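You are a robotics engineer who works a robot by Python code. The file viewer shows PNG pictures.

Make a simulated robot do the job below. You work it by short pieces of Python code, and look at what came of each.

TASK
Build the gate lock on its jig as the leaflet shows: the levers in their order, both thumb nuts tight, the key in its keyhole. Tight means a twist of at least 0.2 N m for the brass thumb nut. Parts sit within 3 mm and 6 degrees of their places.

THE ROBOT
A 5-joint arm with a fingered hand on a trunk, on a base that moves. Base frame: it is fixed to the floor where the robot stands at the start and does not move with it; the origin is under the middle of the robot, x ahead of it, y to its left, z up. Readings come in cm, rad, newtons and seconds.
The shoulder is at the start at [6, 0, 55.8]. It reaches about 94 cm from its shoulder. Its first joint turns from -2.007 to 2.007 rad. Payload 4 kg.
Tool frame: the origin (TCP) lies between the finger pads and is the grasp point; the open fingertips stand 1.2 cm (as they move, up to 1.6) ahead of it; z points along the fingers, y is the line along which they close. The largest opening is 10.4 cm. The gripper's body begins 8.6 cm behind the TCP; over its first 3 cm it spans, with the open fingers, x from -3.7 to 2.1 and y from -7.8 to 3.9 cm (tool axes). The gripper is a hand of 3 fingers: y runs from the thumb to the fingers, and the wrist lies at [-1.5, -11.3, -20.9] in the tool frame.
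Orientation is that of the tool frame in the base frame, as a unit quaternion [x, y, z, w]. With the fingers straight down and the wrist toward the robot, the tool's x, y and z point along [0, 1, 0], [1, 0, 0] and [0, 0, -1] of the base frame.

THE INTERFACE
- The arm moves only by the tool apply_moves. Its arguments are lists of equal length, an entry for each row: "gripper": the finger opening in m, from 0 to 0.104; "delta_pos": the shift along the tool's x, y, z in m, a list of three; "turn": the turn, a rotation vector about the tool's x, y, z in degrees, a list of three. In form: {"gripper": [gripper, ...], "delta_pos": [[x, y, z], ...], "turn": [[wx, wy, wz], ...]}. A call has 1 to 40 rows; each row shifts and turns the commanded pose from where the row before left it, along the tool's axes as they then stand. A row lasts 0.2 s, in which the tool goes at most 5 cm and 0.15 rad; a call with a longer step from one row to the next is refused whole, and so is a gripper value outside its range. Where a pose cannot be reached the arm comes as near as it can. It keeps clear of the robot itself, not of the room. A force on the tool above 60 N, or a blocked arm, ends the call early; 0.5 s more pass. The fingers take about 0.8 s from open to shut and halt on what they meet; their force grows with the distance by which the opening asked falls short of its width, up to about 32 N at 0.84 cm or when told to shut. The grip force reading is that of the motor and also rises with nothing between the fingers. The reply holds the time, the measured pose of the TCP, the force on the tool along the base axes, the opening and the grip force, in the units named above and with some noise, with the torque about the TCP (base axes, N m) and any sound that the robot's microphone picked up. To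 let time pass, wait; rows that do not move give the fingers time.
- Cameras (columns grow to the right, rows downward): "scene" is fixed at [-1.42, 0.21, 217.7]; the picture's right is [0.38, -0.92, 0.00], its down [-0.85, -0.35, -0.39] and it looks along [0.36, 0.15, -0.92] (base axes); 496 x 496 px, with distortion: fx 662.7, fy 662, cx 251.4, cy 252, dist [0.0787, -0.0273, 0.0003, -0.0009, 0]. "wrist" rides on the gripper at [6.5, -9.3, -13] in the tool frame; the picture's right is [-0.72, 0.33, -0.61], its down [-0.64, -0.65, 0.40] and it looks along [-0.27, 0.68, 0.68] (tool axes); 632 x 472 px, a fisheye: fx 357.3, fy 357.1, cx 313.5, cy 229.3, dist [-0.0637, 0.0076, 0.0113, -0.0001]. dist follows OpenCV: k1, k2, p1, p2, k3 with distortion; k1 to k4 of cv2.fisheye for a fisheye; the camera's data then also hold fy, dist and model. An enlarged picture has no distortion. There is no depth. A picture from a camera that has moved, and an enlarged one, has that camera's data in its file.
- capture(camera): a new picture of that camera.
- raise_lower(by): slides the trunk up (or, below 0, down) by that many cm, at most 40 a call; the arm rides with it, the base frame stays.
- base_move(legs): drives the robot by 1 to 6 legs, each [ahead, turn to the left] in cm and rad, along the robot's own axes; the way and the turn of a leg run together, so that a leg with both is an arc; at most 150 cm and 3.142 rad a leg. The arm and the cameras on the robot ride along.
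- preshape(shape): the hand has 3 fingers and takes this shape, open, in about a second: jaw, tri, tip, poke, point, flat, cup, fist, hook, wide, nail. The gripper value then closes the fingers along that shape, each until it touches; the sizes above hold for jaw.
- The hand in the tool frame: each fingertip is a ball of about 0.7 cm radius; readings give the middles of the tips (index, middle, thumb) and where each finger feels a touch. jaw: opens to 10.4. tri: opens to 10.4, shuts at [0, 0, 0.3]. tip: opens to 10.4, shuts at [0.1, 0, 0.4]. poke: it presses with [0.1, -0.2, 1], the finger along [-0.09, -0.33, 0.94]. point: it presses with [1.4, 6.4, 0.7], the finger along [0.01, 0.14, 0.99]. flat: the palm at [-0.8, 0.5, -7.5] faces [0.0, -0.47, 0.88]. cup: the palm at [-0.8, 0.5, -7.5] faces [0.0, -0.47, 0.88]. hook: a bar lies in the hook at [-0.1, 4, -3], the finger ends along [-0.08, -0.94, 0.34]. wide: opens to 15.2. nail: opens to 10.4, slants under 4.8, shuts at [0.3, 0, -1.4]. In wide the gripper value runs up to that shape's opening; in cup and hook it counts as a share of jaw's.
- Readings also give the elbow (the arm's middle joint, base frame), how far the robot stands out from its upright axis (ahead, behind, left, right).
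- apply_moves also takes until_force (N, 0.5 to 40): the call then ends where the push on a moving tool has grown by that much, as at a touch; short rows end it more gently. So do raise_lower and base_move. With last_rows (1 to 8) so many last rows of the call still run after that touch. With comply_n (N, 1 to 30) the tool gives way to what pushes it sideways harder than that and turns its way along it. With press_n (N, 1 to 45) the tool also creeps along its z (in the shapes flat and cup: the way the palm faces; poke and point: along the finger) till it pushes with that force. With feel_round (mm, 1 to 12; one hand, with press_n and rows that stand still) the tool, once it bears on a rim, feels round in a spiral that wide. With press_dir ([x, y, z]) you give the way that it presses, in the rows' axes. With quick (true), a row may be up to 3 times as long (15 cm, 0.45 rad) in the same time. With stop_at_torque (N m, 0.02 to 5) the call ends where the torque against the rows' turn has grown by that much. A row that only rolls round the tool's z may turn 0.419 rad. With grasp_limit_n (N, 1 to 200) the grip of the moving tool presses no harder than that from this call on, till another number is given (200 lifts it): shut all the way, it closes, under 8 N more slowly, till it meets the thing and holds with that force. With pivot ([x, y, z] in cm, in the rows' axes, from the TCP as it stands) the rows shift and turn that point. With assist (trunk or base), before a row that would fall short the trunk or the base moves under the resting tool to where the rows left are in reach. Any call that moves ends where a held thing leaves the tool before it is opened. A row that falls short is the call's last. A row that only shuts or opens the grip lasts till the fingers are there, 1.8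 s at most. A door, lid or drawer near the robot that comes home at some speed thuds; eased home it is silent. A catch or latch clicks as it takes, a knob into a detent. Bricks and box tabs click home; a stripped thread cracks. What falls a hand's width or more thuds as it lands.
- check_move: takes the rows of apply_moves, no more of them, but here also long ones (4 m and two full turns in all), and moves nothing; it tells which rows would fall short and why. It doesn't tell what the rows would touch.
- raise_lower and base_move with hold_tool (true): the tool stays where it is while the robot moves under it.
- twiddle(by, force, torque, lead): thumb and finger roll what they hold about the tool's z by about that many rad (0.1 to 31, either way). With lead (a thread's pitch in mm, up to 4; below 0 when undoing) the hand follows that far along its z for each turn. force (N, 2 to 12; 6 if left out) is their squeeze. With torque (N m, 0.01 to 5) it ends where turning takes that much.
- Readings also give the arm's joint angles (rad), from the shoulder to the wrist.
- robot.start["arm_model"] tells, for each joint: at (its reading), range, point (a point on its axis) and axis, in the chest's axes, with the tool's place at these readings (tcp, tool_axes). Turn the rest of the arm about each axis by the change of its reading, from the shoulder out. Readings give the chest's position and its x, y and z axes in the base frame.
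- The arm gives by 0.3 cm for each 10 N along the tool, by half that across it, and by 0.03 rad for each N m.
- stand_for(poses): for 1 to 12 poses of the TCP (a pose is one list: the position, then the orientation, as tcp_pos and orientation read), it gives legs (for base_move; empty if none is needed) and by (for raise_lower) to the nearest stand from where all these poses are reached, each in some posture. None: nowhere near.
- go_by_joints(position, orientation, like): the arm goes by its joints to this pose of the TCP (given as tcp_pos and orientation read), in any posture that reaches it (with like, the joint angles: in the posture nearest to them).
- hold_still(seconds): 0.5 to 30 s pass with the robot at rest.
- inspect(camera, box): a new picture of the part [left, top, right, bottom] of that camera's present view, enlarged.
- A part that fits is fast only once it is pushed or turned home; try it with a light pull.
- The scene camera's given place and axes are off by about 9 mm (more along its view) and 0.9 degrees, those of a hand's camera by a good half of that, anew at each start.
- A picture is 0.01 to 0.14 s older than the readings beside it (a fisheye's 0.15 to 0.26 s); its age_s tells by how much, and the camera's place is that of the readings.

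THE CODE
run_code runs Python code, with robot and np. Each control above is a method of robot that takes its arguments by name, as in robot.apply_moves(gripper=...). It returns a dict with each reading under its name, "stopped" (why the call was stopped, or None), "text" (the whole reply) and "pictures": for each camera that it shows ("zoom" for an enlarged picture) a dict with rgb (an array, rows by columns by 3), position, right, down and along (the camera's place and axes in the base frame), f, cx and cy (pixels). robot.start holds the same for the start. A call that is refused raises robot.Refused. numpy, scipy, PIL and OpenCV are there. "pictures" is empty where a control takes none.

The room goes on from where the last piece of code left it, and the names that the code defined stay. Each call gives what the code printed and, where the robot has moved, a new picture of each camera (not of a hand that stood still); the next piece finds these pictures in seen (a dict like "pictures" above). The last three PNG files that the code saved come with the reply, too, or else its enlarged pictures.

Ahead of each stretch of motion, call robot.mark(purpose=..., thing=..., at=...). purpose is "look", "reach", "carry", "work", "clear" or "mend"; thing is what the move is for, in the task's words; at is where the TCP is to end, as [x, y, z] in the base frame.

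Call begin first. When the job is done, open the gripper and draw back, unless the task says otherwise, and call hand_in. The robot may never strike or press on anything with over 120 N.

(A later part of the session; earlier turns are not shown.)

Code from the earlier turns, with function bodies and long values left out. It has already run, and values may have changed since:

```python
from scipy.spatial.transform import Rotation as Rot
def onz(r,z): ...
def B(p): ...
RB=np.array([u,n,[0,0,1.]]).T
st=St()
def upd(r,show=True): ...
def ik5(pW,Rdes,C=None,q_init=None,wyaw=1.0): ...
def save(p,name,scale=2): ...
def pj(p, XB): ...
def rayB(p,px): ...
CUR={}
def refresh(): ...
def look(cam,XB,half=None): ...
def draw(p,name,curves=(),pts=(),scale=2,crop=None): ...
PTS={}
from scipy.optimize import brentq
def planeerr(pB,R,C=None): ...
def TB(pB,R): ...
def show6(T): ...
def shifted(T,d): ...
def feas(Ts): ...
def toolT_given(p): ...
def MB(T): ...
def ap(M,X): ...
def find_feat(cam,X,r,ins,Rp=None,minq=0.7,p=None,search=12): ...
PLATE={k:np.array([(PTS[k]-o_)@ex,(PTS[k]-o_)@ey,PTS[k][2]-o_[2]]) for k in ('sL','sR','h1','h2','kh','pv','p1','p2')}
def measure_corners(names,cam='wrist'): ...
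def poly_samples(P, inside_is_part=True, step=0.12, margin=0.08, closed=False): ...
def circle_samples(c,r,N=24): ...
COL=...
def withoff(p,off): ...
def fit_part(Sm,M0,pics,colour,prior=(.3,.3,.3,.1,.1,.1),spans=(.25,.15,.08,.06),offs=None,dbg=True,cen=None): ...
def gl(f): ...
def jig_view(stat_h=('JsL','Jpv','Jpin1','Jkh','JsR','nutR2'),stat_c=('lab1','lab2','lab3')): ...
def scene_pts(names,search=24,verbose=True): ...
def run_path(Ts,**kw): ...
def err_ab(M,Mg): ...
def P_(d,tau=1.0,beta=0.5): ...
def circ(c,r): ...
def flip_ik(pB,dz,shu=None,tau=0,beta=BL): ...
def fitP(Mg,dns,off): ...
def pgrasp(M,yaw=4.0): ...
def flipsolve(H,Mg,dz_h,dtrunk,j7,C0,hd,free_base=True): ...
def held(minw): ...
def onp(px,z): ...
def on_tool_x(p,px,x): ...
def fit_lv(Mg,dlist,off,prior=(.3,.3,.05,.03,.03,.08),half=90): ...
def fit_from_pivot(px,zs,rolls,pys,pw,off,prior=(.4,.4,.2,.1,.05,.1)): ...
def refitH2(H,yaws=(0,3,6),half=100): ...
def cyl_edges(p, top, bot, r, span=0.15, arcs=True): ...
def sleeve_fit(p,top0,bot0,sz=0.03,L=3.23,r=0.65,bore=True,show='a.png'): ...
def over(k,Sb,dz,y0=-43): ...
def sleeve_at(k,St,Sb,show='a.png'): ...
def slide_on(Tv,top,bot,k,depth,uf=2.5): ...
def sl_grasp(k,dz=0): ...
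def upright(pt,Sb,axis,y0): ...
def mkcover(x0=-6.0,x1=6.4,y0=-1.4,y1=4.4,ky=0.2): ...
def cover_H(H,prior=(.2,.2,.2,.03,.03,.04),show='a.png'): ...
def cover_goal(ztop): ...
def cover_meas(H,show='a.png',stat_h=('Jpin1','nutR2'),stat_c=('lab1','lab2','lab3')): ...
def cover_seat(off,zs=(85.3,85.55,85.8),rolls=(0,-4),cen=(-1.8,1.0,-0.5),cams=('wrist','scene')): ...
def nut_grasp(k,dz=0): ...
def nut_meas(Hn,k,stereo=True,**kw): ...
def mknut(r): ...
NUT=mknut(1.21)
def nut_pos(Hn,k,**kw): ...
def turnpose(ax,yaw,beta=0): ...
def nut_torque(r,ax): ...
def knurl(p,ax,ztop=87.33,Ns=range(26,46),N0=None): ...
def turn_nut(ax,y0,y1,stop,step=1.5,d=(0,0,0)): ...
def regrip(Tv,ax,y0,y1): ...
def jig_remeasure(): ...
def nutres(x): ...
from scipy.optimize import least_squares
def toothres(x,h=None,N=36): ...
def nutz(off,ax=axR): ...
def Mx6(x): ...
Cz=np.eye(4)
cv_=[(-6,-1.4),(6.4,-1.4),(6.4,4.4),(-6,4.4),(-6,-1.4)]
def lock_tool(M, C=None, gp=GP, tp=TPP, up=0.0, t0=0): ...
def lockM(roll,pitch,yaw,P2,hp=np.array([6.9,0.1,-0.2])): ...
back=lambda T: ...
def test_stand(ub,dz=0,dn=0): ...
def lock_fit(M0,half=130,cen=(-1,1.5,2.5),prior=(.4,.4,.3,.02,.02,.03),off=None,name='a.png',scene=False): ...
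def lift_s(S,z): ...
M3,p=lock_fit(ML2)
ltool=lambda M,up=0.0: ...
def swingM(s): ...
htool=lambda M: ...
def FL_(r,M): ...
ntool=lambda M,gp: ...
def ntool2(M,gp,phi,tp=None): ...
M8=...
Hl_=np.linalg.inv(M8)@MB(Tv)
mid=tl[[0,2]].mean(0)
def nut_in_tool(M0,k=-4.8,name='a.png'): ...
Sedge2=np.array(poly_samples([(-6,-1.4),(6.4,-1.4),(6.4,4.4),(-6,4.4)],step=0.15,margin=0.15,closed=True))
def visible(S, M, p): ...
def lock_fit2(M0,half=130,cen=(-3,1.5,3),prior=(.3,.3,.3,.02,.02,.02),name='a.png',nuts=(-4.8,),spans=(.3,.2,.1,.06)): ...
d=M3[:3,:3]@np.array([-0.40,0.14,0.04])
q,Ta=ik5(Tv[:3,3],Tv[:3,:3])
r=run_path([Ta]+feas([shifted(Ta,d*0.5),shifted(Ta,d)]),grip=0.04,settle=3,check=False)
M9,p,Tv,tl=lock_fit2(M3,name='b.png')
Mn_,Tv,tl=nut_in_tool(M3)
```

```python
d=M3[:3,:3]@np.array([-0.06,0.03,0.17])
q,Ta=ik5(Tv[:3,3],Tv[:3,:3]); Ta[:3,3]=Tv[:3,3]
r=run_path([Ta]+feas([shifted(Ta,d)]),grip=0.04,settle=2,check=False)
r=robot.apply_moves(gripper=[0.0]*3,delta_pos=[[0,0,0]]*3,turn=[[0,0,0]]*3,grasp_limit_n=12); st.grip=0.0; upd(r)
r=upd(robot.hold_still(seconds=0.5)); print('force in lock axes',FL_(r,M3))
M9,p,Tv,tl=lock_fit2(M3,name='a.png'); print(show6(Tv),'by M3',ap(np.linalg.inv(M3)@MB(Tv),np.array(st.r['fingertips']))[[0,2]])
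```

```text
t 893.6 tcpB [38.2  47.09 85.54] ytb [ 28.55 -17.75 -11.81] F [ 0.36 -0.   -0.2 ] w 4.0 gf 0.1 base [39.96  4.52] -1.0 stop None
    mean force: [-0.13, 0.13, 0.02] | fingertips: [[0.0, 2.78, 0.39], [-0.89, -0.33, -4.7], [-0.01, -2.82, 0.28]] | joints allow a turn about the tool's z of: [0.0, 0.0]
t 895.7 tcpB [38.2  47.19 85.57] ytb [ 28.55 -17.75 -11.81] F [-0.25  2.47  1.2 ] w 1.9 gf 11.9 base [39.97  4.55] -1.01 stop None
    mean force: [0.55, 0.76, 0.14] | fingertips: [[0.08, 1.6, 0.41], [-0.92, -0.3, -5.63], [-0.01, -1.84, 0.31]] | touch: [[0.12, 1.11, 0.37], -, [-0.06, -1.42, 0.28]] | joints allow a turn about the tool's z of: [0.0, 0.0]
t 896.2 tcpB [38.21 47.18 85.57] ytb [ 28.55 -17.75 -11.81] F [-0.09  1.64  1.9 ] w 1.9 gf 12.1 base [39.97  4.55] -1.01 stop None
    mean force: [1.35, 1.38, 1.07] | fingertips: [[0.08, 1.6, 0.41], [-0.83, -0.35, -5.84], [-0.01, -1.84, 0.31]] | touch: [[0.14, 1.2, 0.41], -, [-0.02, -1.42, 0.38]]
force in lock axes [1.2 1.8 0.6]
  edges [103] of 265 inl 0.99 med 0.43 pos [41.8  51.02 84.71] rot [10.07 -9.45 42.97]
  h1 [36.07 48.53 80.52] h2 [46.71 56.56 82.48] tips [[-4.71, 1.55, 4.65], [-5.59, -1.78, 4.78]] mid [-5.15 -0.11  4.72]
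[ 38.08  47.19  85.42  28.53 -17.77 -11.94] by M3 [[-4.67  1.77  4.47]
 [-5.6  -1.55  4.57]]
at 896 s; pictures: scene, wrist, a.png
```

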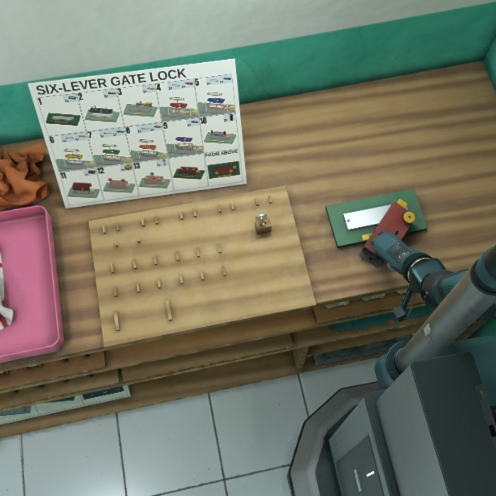

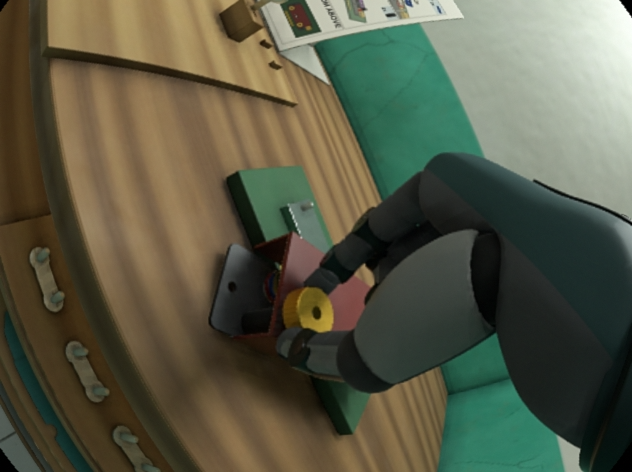

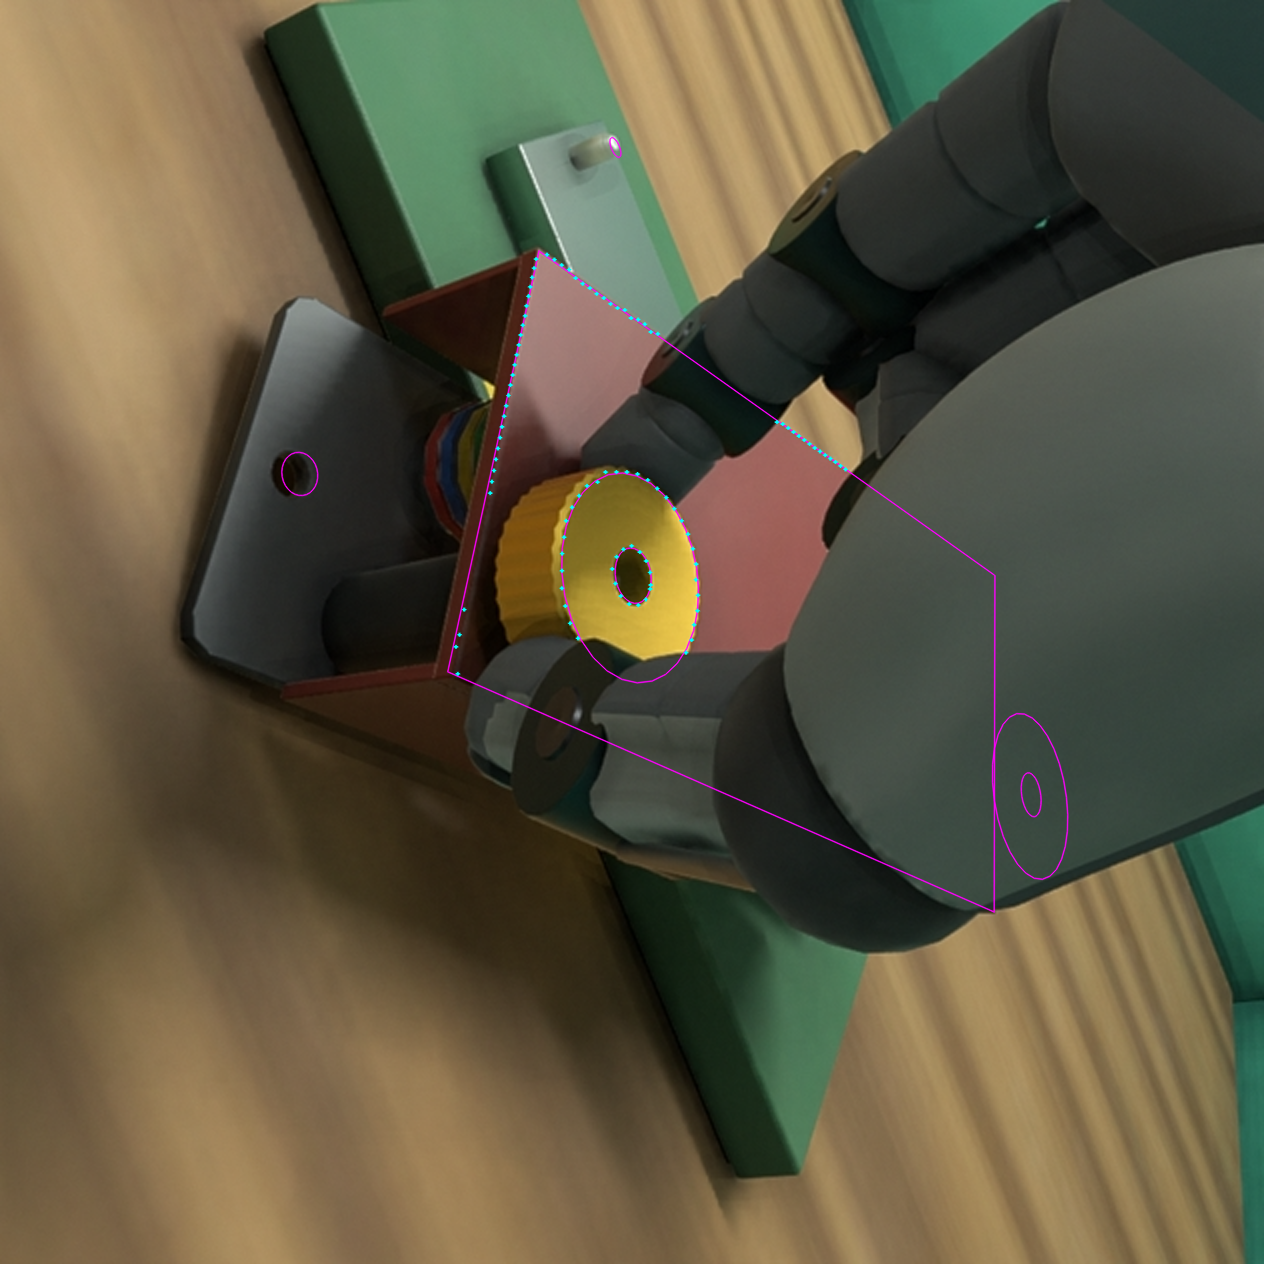

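```python
tt=np.array(st.r['fingertips'])[[0,2]].mean(0)
q,Ta=ik5(Tv[:3,3],Tv[:3,:3]); Ta[:3,3]=Tv[:3,3]
HL=np.linalg.inv(M3)@MB(Ta)
def held_tool(M,H=None):
    H=HL if H is None else H
    def mk(t):
        Rr=np.eye(4); Rr[:3,:3]=Rot.from_euler('y',t,degrees=True).as_matrix(); Rr[:3,3]=tt-Rr[:3,:3]@tt
        Mt=M@H@Rr; return Mt[:3,3],RB@Mt[:3,:3]
    t=brentq(lambda t:planeerr(*mk(t)),-40,50); return TB(*mk(t))
e0=np.degrees(Rot.from_matrix(M3[:3,:3]).as_euler('xyz')); P20=ap(M3,np.array([6.9,0.1,-0.17])); P21=np.r_[P20[:2],82.24]
robot.mark(purpose='mend',thing='gate lock',at=held_tool(swingM(1))[:3,3].tolist())
Ts=[held_tool(swingM(s)) for s in (0,.015,.035,.06)]
r=run_path(Ts,grip=0.0,settle=2,check=False); Fl=FL_(r,M3); print('force in lock axes',Fl)
ok=lambda r: r['grip_width']>1.65 and r.get('touch') and r['touch'][0] and r['touch'][2] and r['stopped'] is None
sN=.06
if ok(r) and B(np.array(r['contact_force']))[2]<-3 and np.linalg.norm(Fl[:2])<7:
    sN=.62; Ts=[held_tool(swingM(s)) for s in (.06,.09,.13,.17,.22,.27,.33,.39,.45,.51,.56,.60,.62)]
    r=run_path(Ts,grip=0.0,settle=2,check=False); print('force in lock axes',FL_(r,swingM(sN)))
M10,p,Tv,tl=lock_fit2(swingM(sN),prior=(.4,.4,.4,.05,.04,.03),spans=(.4,.25,.12,.06)); print(show6(Tv),show6(Ts[-1]))
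```

```text
t 897.3 tcpB [37.83 47.81 86.15] ytb [ 25.24 -13.45  -8.08] F [ 4.07 -0.25 -2.5 ] w 1.91 gf 12.0 base [40.01  4.55] -1.02 stop None
    mean force: [2.21, -3.58, -2.92] | fingertips: [[-0.03, 1.41, 0.39], [-0.83, -0.35, -5.84], [0.0, -2.15, 0.39]] | touch: [[-0.02, 0.99, 0.39], -, [0.06, -1.54, 0.39]] | joints allow a turn about the tool's z of: [0.0, 0.0]
force in lock axes [ 2.4 -3.6 -2.8]
  edges [77] of 265 inl 0.99 med 0.36 pos [41.67 51.55 85.1 ] rot [ 3.01 -5.77 42.26]
  h1 [36.   48.67 81.06] h2 [46.81 56.61 82.34] tips [[-4.82, 1.2, 4.83], [-5.92, -2.18, 4.61]] mid [-5.37 -0.49  4.72]
[ 37.77  47.7   86.19  25.3  -13.59  -8.1 ] [ 37.71  47.94  86.33  24.99 -13.41  -8.22]
at 897 s; pictures: scene, wrist, a.png
```

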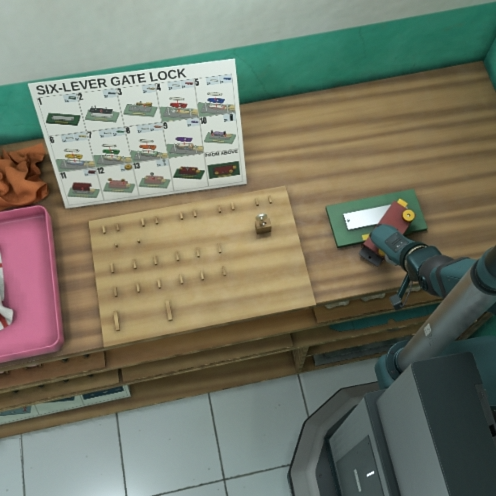

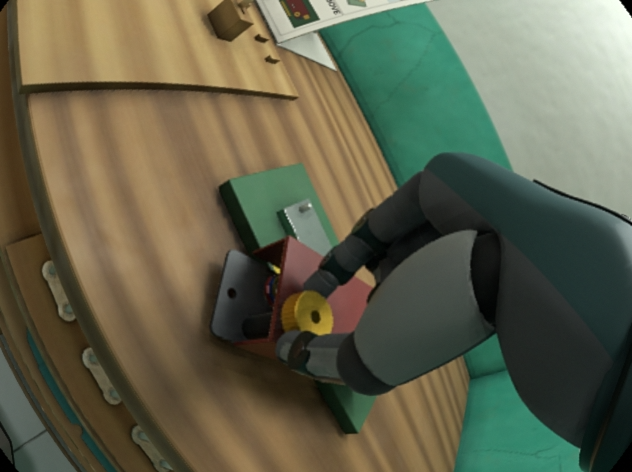

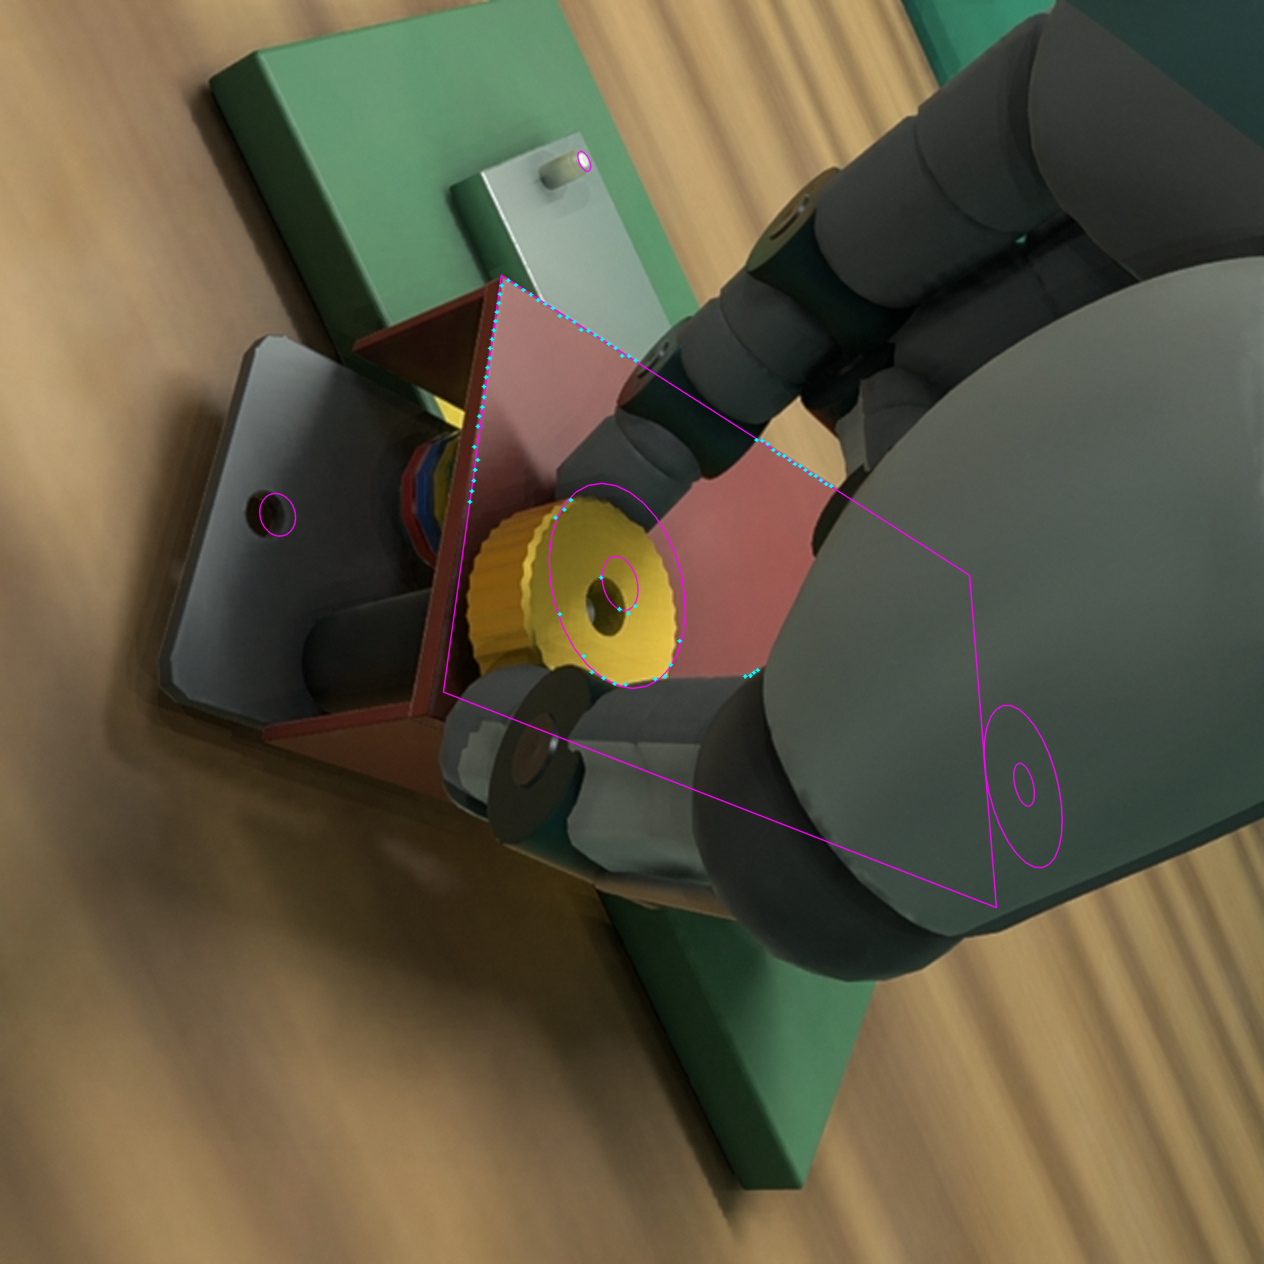

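```python
def swingM2(s,k): return lockM(e0[0]*(1-k),e0[1]+(6.0-e0[1])*k,e0[2]+(0.7-e0[2])*s,P20+(P21-P20)*k,hp=np.array([6.9,0.1,-0.17]))
k0=0.2*(2-0.2)*0.5+0.1
Ts=[held_tool(swingM2(s,k)) for s,k in ((.06,k0),(.07,.38),(.09,.52),(.13,.67),(.18,.8),(.24,.91),(.31,.98),(.37,1),(.42,1))]
r=run_path(Ts,grip=0.0,settle=2,check=False); Mg_=swingM2(.42,1); print('force in lock axes',FL_(r,Mg_))
refresh(); Tv=toolT_given(CUR['wrist']); print(show6(Tv),show6(Ts[-1]))
M10,p,Tv,tl=lock_fit2(Mg_,prior=(.4,.4,.4,.05,.04,.03),spans=(.5,.35,.2,.12,.06))
ps=look('scene',np.array([40,55,83.]),45); save(ps,'b.png',2)
```

```text
t 899.4 tcpB [36.3  51.64 88.54] ytb [9.05 0.51 1.72] F [ 0.82 -1.29 -4.9 ] w 1.99 gf 12.1 base [39.96  4.56] -1.0 stop None
    mean force: [-0.16, -0.45, -5.38] | fingertips: [[-0.03, 1.41, 0.39], [-0.83, -0.35, -5.84], [0.14, -1.95, 0.25]] | touch: [[0.08, 1.03, 0.41], -, [0.03, -1.52, 0.31]] | joints allow a turn about the tool's z of: [0.0, 0.0]
force in lock axes [ 0.6 -0.5 -5.3]
[36.33 51.52 88.46  9.06  0.48  1.74] [36.41 51.64 88.52  9.01  0.45  1.48]
  edges [39] of 263 inl 0.79 med 0.42 pos [41.56 53.79 86.65] rot [-5.22  5.04 26.28]
  h1 [34.95 51.84 83.63] h2 [47.55 56.51 82.58] tips [[-5.36, 1.52, 4.53], [-6.53, -1.63, 4.39]] mid [-5.94 -0.06  4.46]
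at 899 s; pictures: scene, wrist, a.png, b.png
```

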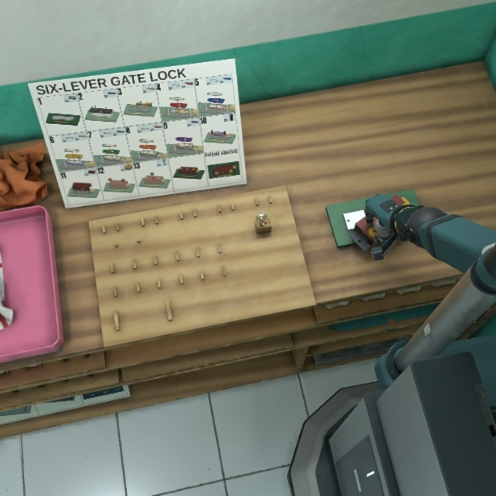

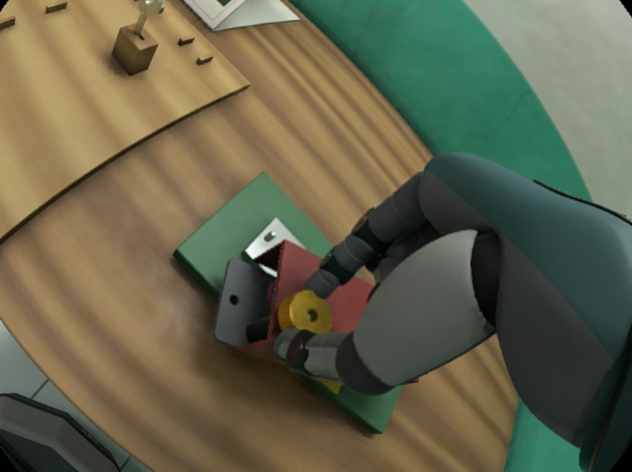

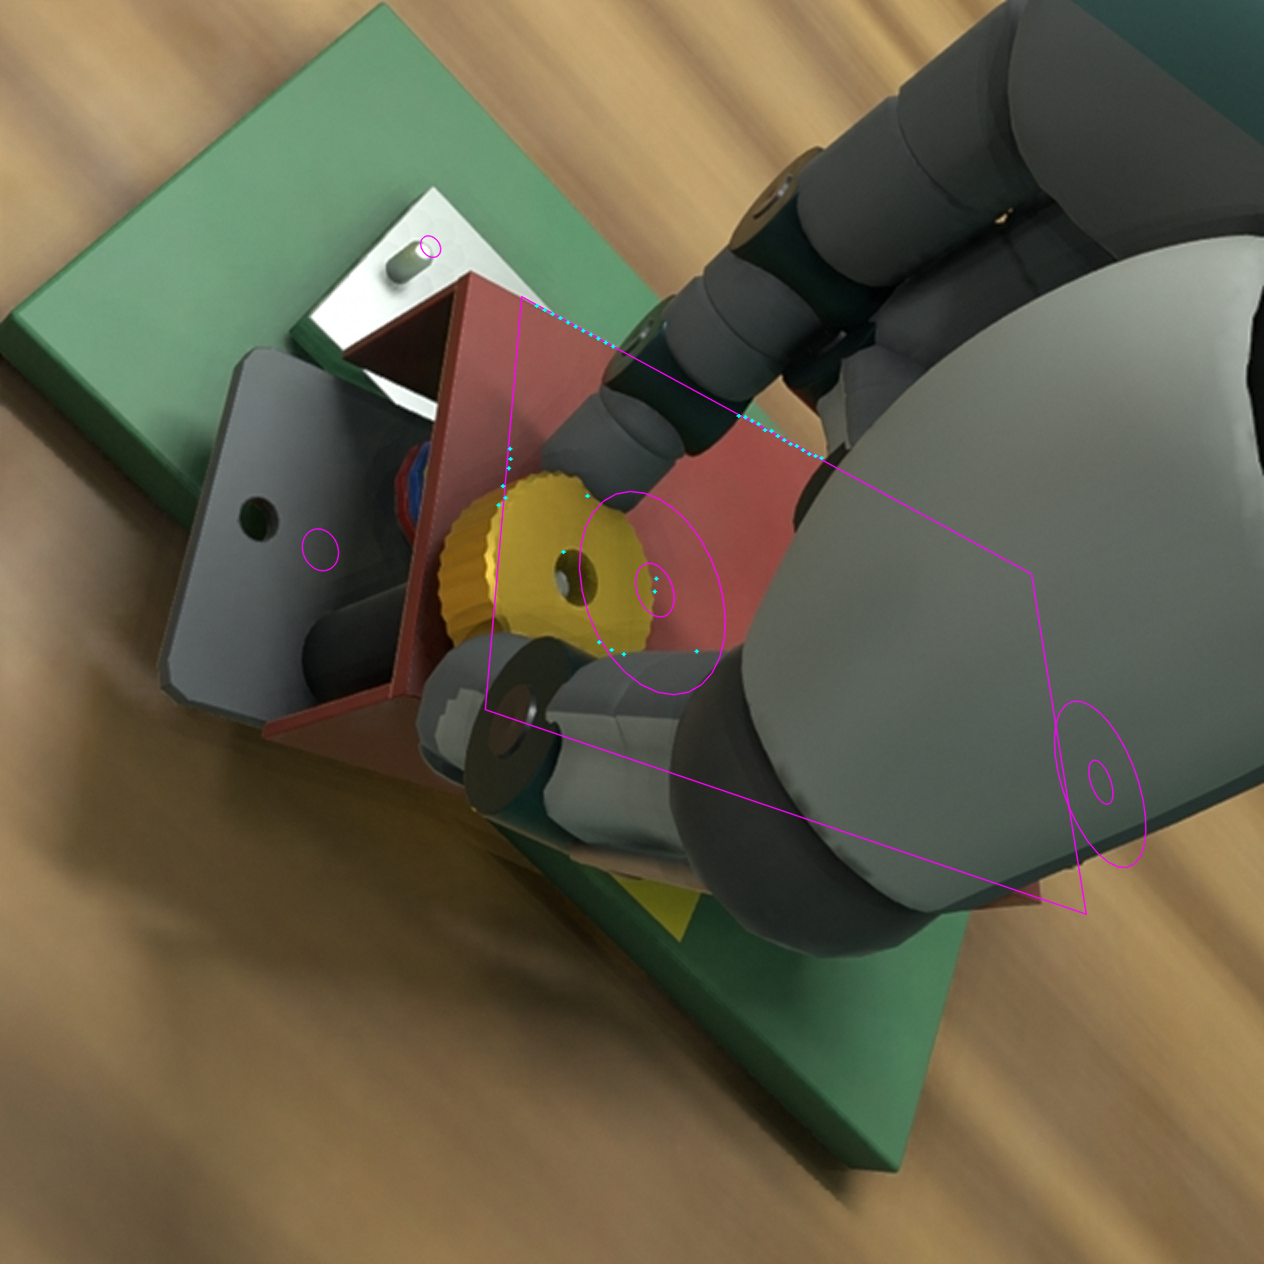

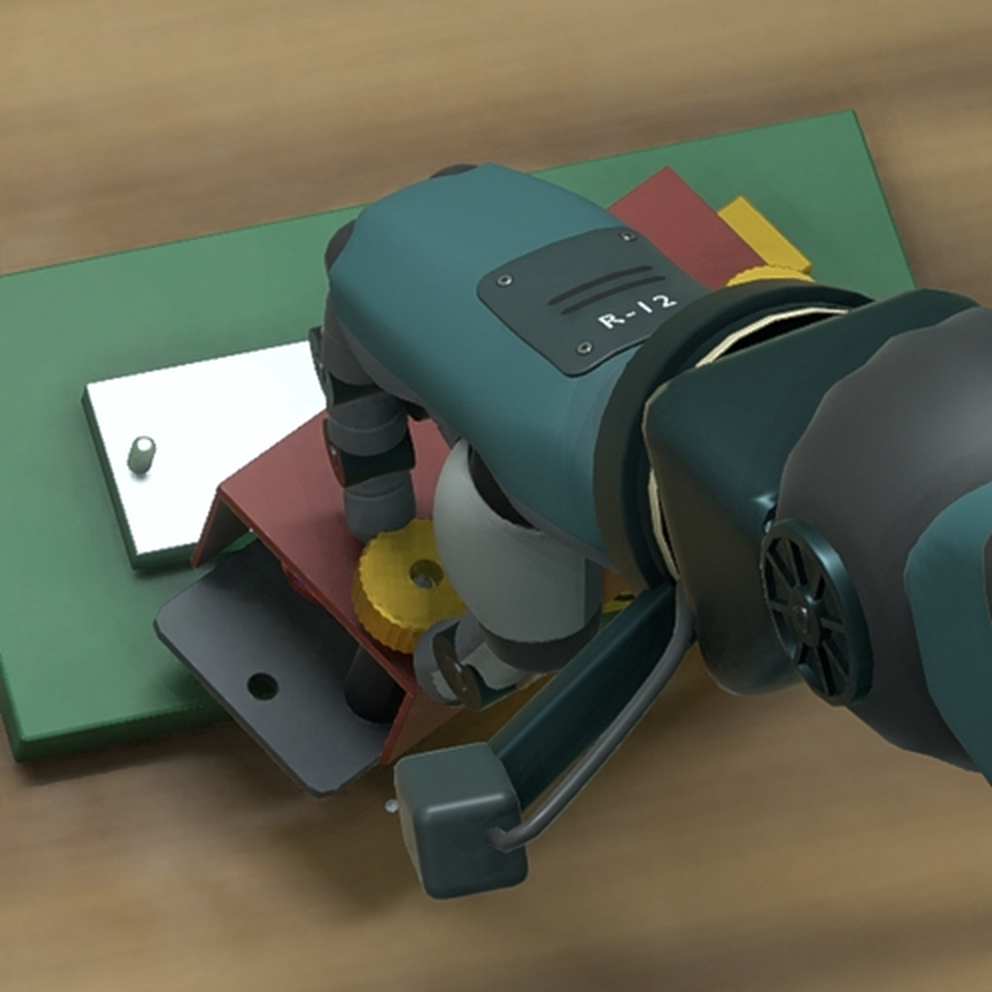

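```python
LPw=np.array([(-6.5,1.5,0),(-6,4.4,3.48),(-6,-1.4,3.48),(-4.8,0,5.01),(-6,4.4,.27),(-6,-1.4,.3),(6.4,-1.4,3.48)])
pxw=np.array([(259,519),(470,271),(410,696),(576,578),(343,354),(262,737),(1040,902)])/2-.25
LPs=np.array([(-6.5,1.5,0),(-6,4.4,3.48),(-6,-1.4,3.48),(-4.8,0,5.01),(6.4,4.4,3.48)])
pxs=np.array([(262,686),(221,488),(415,686),(426,573),(667,167)])/2-.25
def f_(x):
    M=Mx6(x[:6]); dw=x[6:]
    return np.r_[(pj(p,ap(M,LPw)+dw)-pxw).ravel(),(pj(ps,ap(M,LPs))-pxs).ravel(),(pj(p,PTS['Jpin1']+dw)-(np.array([422,251])/2-.25)),dw*5]
s=least_squares(f_,np.r_[Mg_[:3,3],Rot.from_matrix(Mg_[:3,:3]).as_euler('xyz'),0,0,0]); M11=Mx6(s.x[:6])
print(s.x[:3],np.degrees(s.x[3:6]),'wrist offset',s.x[6:],s.fun.round(1))
print('h1',ap(M11,PLATE['h1']),'h2',ap(M11,PLATE['h2']),'plate corners',ap(M11,np.array([(-7.3,4.1,-.33),(-7.3,-1.1,-.33),(7.6,4.1,-.33),(7.6,-1.1,-.33)])))
Tv2=shifted(Tv,-s.x[6:]); print('tips',ap(np.linalg.inv(M11)@MB(Tv2),np.array(st.r['fingertips']))[[0,2]]); print('planned',Mg_[:3,3],np.degrees(Rot.from_matrix(Mg_[:3,:3]).as_euler('xyz')))
```

```text
[40.63 53.38 82.96] [-2.23  4.39 26.35] wrist offset [-0.03 -0.18 -0.02] [ 2.4  1.3 -0.7  0.7 -2.9 -1.2  2.6 -0.2 -0.9 -1.4 -0.2  0.6 -0.5  0.2  1.5 -0.5 -2.1 -1.3  0.5  2.7  0.8 -1.1 -0.3 -0.   0.5  0.1 -0.1 -0.9 -0.1]
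h1 [34.16 51.84 83.4 ] h2 [46.75 56.52 82.43] plate corners [[32.26 53.79 83.04]
 [34.58 49.14 83.24]
 [45.58 60.38 81.9 ]
 [47.9  55.73 82.1 ]]
tips [[-4.51  1.53  4.81]
 [-5.68 -1.62  4.84]]
planned [40.61 53.42 83.13] [ 0.    6.   25.74]
at 899 s; pictures: none, as the robot has not moved
```

```python
tt=np.array(st.r['fingertips'])[[0,2]].mean(0)
q,Ta=ik5(Tv2[:3,3],Tv2[:3,:3]); Ta[:3,3]=Tv2[:3,3]
HL=np.linalg.inv(M11)@MB(Ta); e1=np.degrees(s.x[3:6]); P2c=ap(M11,np.array([6.9,0.1,-0.17]))
v=PTS['Jpin1'][:2]-P2c[:2]; yawF=np.degrees(np.arctan2(v[1],v[0])-np.arctan2(1.4,-13.4)); print(yawF,np.linalg.norm(v))
def sw3(s_):
    k=min(1,s_/0.35); return lockM(e1[0]+(-0.8-e1[0])*s_,e1[1]+(6.3-e1[1])*k,e1[2]+(yawF-e1[2])*s_,P2c,hp=np.array([6.9,0.1,-0.17]))
Ts=[held_tool(sw3(x)) for x in (0,.07,.18,.31,.45,.59,.72,.84,.94,1)]
r=run_path(Ts,grip=0.0,settle=2,check=False); Mg_=sw3(1); print('force in lock axes',FL_(r,Mg_))
refresh(); Tv=toolT_given(CUR['wrist']); print(show6(Tv),show6(Ts[-1]))
p=look('wrist',ap(Mg_,np.array([-5.5,1.5,1.5])),100)
draw(p,'a.png',curves=[ap(Mg_,np.array([(a,b_,3.48) for a,b_ in cv_])),ap(Mg_,circ(np.array([-4.8,0,5.01]),.32)),circ(PTS['Jpin1'],.2),ap(Mg_,circ(PLATE['h1'],.3))],scale=2)
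ps=look('scene',np.array([36,57,83.]),42); draw(ps,'b.png',curves=[circ(PTS['Jpin1'],.2),ap(Mg_,circ(PLATE['h1'],.3))],scale=2)
```

```text
0.7353893595805522 13.519716055127398
t 901.7 tcpB [35.59 56.42 89.09] ytb [-16.54  19.59   0.88] F [-2.46 -1.11 -3.7 ] w 1.98 gf 11.5 base [39.93  4.55] -1.0 stop None
    mean force: [-2.2, 1.47, -3.5] | fingertips: [[-0.03, 1.41, 0.39], [-0.83, -0.35, -5.84], [0.14, -1.95, 0.25]] | touch: [[0.06, 0.96, 0.42], -, [0.11, -1.46, 0.26]] | joints allow a turn about the tool's z of: [0.0, 0.0]
force in lock axes [-2.1 -0.9 -3.8]
[ 35.7   56.53  88.95 -16.43  19.45   0.95] [ 35.6   56.51  88.83 -16.66  19.67   0.95]
at 902 s; pictures: scene, wrist, a.png, b.png
```

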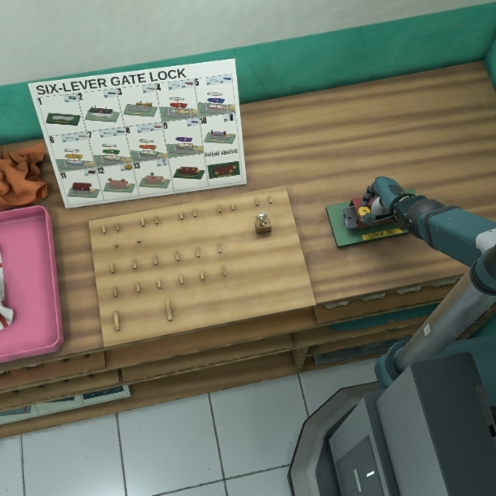

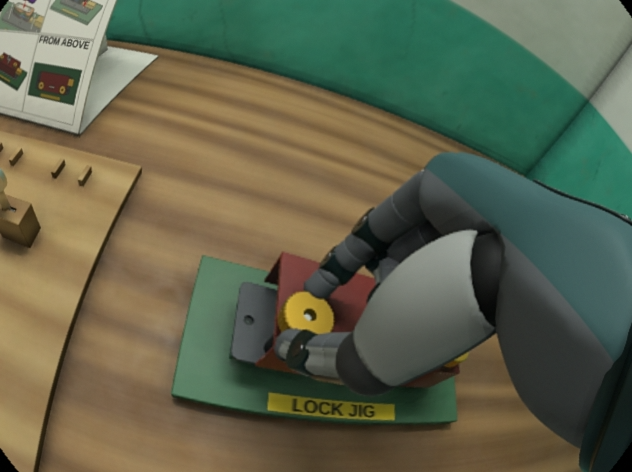

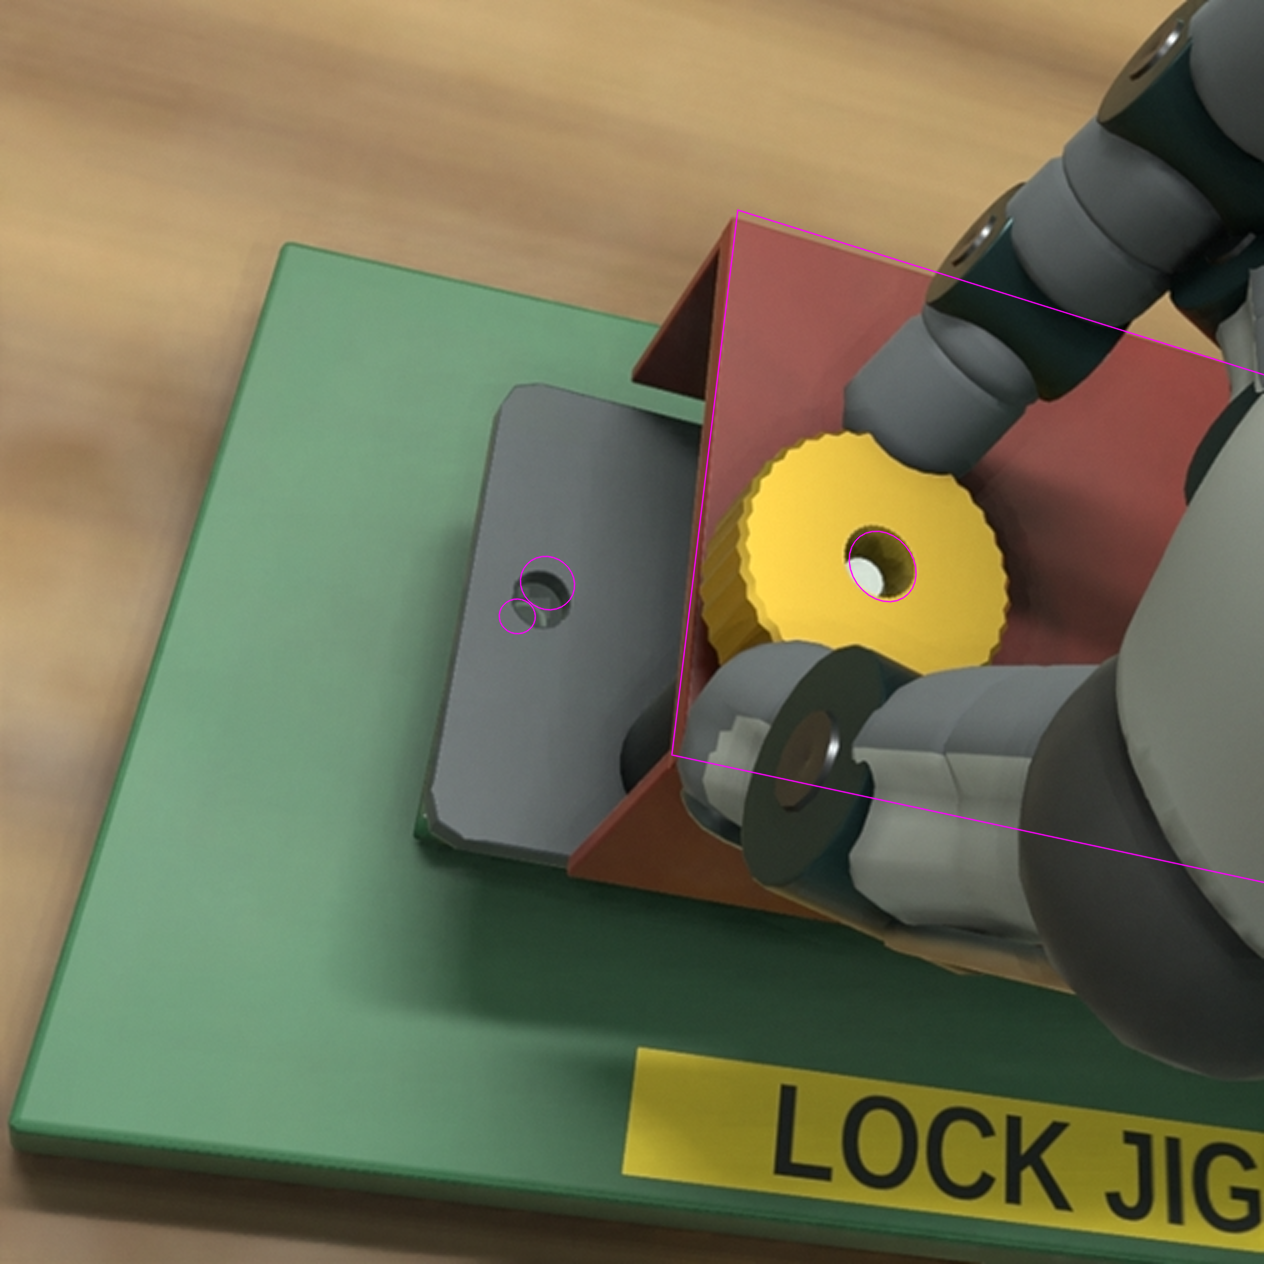

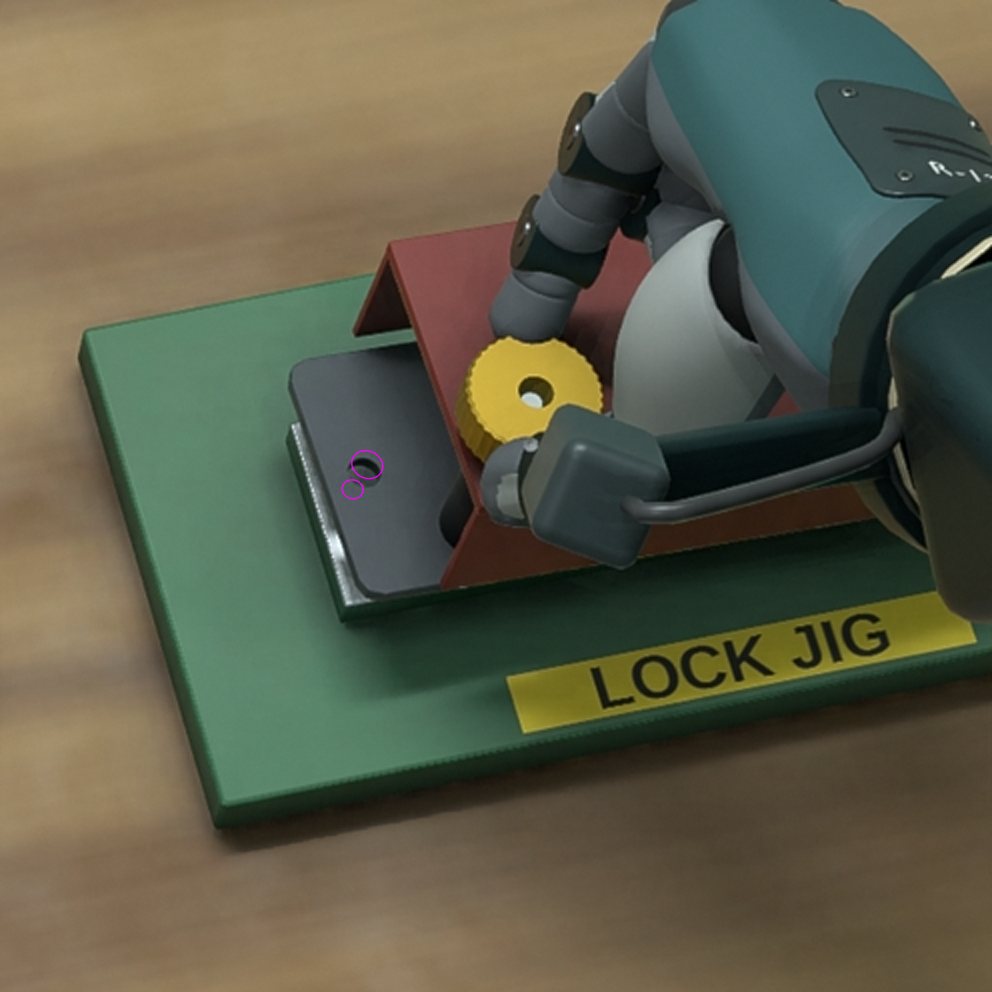

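```python
print(scene_pts([],search=12))
for k,p_,px in measure_corners(('lab1','lab2','lab3'),cam='scene'):
    X=onz(rayB(p_,px),PTS[k][2]); print(k,X,(X-PTS[k])[:2])
Tvj,off=jig_view(stat_h=())
pc=withoff(p,off)
LPw=np.array([(-6.5,1.5,0),(-6,4.4,3.48),(-4.8,0,5.01),(-6,4.4,.27),(-6,-1.4,.3)])
pxw=np.array([(543,599),(733,218),(880,563),(633,378),(568,875)])/2-.25
LPs=np.array([(-6.5,1.5,0),(-6,4.4,3.48),(-6,-1.4,3.48),(-4.8,0,5.01)])
pxs=np.array([(364,471),(389,242),(478,506),(535,391)])/2-.25
def f_(x):
    M=Mx6(x[:6]); return np.r_[(pj(pc,ap(M,LPw))-pxw).ravel(),(pj(ps,ap(M,LPs))-pxs).ravel(),(ap(M,np.array([6.9,0.1,-0.17]))-P2c)*10]
s=least_squares(f_,np.r_[Mg_[:3,3],Rot.from_matrix(Mg_[:3,:3]).as_euler('xyz')]); M12=Mx6(s.x[:6])
print(s.x[:3],np.degrees(s.x[3:6]),s.fun.round(1))
print('h1 top',ap(M12,PLATE['h1']),'h1 bottom',ap(M12,PLATE['h1']-[0,0,.33]),'h2',ap(M12,PLATE['h2']),'pin',PTS['Jpin1'])
o1,d1=rayB(pc,pxw[0]); o2,d2=rayB(ps,pxs[0]); t=np.linalg.lstsq(np.c_[d1,-d2],o2-o1,rcond=None)[0]; print('h1 two views',o1+t[0]*d1,o2+t[1]*d2)
print('tips',ap(np.linalg.inv(M12)@MB(Tvj),np.array(st.r['fingertips']))[[0,2]])
```

```text
{}
lab1 [35.55 54.03 81.22] [0.01 0.01]
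lab2 [35.55 52.82 81.22] [0.01 0.01]
lab3 [44.58 52.9  81.22] [0.01 0.01]
  jig ['lab1', 'lab2', 'lab3'] res 0.27 vision [ 35.63  56.58  88.87 -16.46  19.52   0.94] est [ 35.62  56.49  88.99 -16.57  19.55   1.04]
[39.91 56.26 83.12] [-3.1   5.67  0.92] [ 2.7  0.7 -0.9  1.8  1.4 -1.3 -0.4 -2.4 -2.2 -0.6  1.   0.9 -1.   1.  -0.3  1.3  0.3  0.5  0.2 -0.5  0. ]
h1 top [33.41 57.65 83.69] h1 bottom [33.38 57.64 83.36] h2 [46.78 56.47 82.44] pin [33.28 57.74 82.87]
h1 two views [33.33 57.56 83.9 ] [33.33 57.6  83.91]
tips [[-4.47  1.49  5.02]
 [-5.6  -1.68  4.98]]
at 902 s; pictures: 3657_zoom.png, 3658_zoom.png, 3659_zoom.png
```

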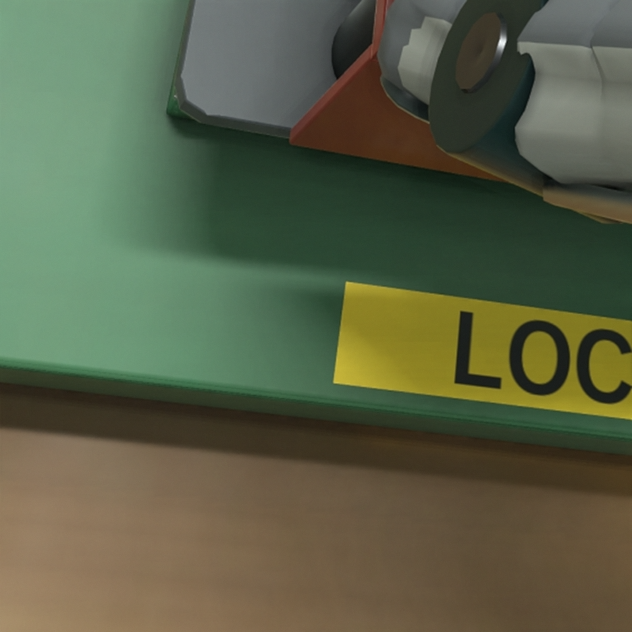

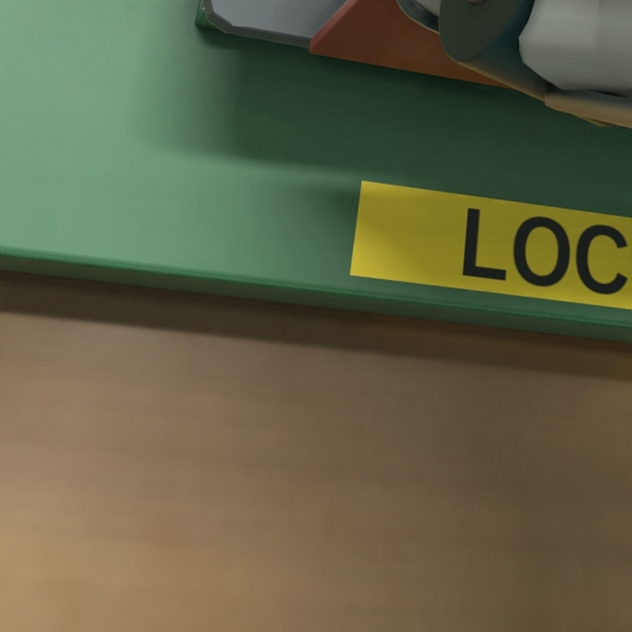

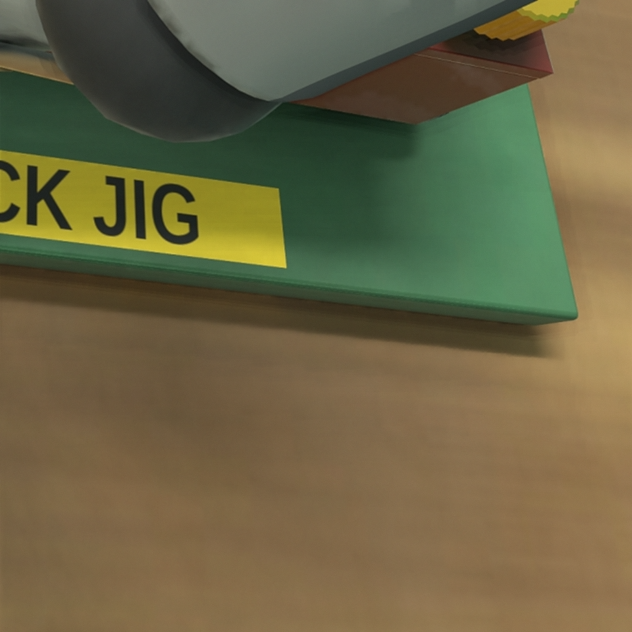

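```python
q,Ta=ik5(Tvj[:3,3],Tvj[:3,:3]); Ta[:3,3]=Tvj[:3,3]
HL=np.linalg.inv(M12)@MB(Ta); e2=np.degrees(s.x[3:6]); P2d=ap(M12,np.array([6.9,0.1,-0.17]))
def lw(pitch,c,rl=0): return lockM(e2[0]+rl,pitch,e2[2]-0.68*c,P2d,hp=np.array([6.9,0.1,-0.17]))
Ms_l=[lw(e2[1],0),lw(e2[1]-.5,.6),lw(e2[1]-1.3,1),lw(3.5,1),lw(2.6,1),lw(1.7,1),lw(0.8,1,.4),lw(0,1,.8),lw(-0.8,1,1.2),lw(-1.5,1,1.5)]
Ts=[held_tool(M) for M in Ms_l]
robot.mark(purpose='mend',thing='gate lock',at=Ts[-3][:3,3].tolist())
r=run_path(Ts,grip=0.0,settle=0,check=False,until_force=6)
r=upd(robot.hold_still(seconds=0.5))
Tvj,off=jig_view(stat_h=())
Mg_=lockM(0,0,yawF,np.r_[P2c[:2],82.15])
p=withoff(look('wrist',ap(Mg_,np.array([-5.5,1.5,1.5])),100),off)
draw(p,'a.png',curves=[ap(Mg_,np.array([(a,b_,3.48) for a,b_ in cv_])),ap(Mg_,circ(np.array([-4.8,0,5.01]),.32)),circ(PTS['Jpin1'],.2),ap(Mg_,circ(PLATE['h1'],.3))],scale=2)
ps=look('scene',np.array([36,57,83.]),42); draw(ps,'b.png',curves=[circ(PTS['Jpin1'],.2),ap(Mg_,circ(PLATE['h1'],.3))],scale=2)
```

```text
t 903.9 tcpB [34.99 56.48 87.6 ] ytb [-17.19  22.48  -2.53] F [ 1.14 -1.87 -2.3 ] w 1.9 gf 12.0 base [39.98  4.53] -1.02 stop None
    fingertips: [[0.03, 1.54, 0.38], [-0.83, -0.35, -5.84], [-0.03, -2.03, 0.14]] | touch: [[-0.07, 1.12, 0.36], -, [0.03, -1.34, 0.26]] | joints allow a turn about the tool's z of: [0.0, 0.0]
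t 904.4 tcpB [34.99 56.47 87.59] ytb [-17.17  22.41  -2.44] F [ 2.08 -2.27 -2.6 ] w 1.9 gf 12.2 base [39.97  4.54] -1.01 stop None
    mean force: [-0.6, -1.92, -2.61] | fingertips: [[0.03, 1.54, 0.38], [-0.83, -0.35, -5.84], [-0.03, -2.03, 0.14]] | touch: [[0.02, 1.12, 0.43], -, [0.03, -1.34, 0.27]]
  jig ['lab1', 'lab2', 'lab3'] res 0.19 vision [ 34.96  56.51  87.54 -17.09  22.57  -2.58] est [ 34.99  56.46  87.62 -17.16  22.46  -2.49]
at 904 s; pictures: scene, wrist, a.png, b.png
```

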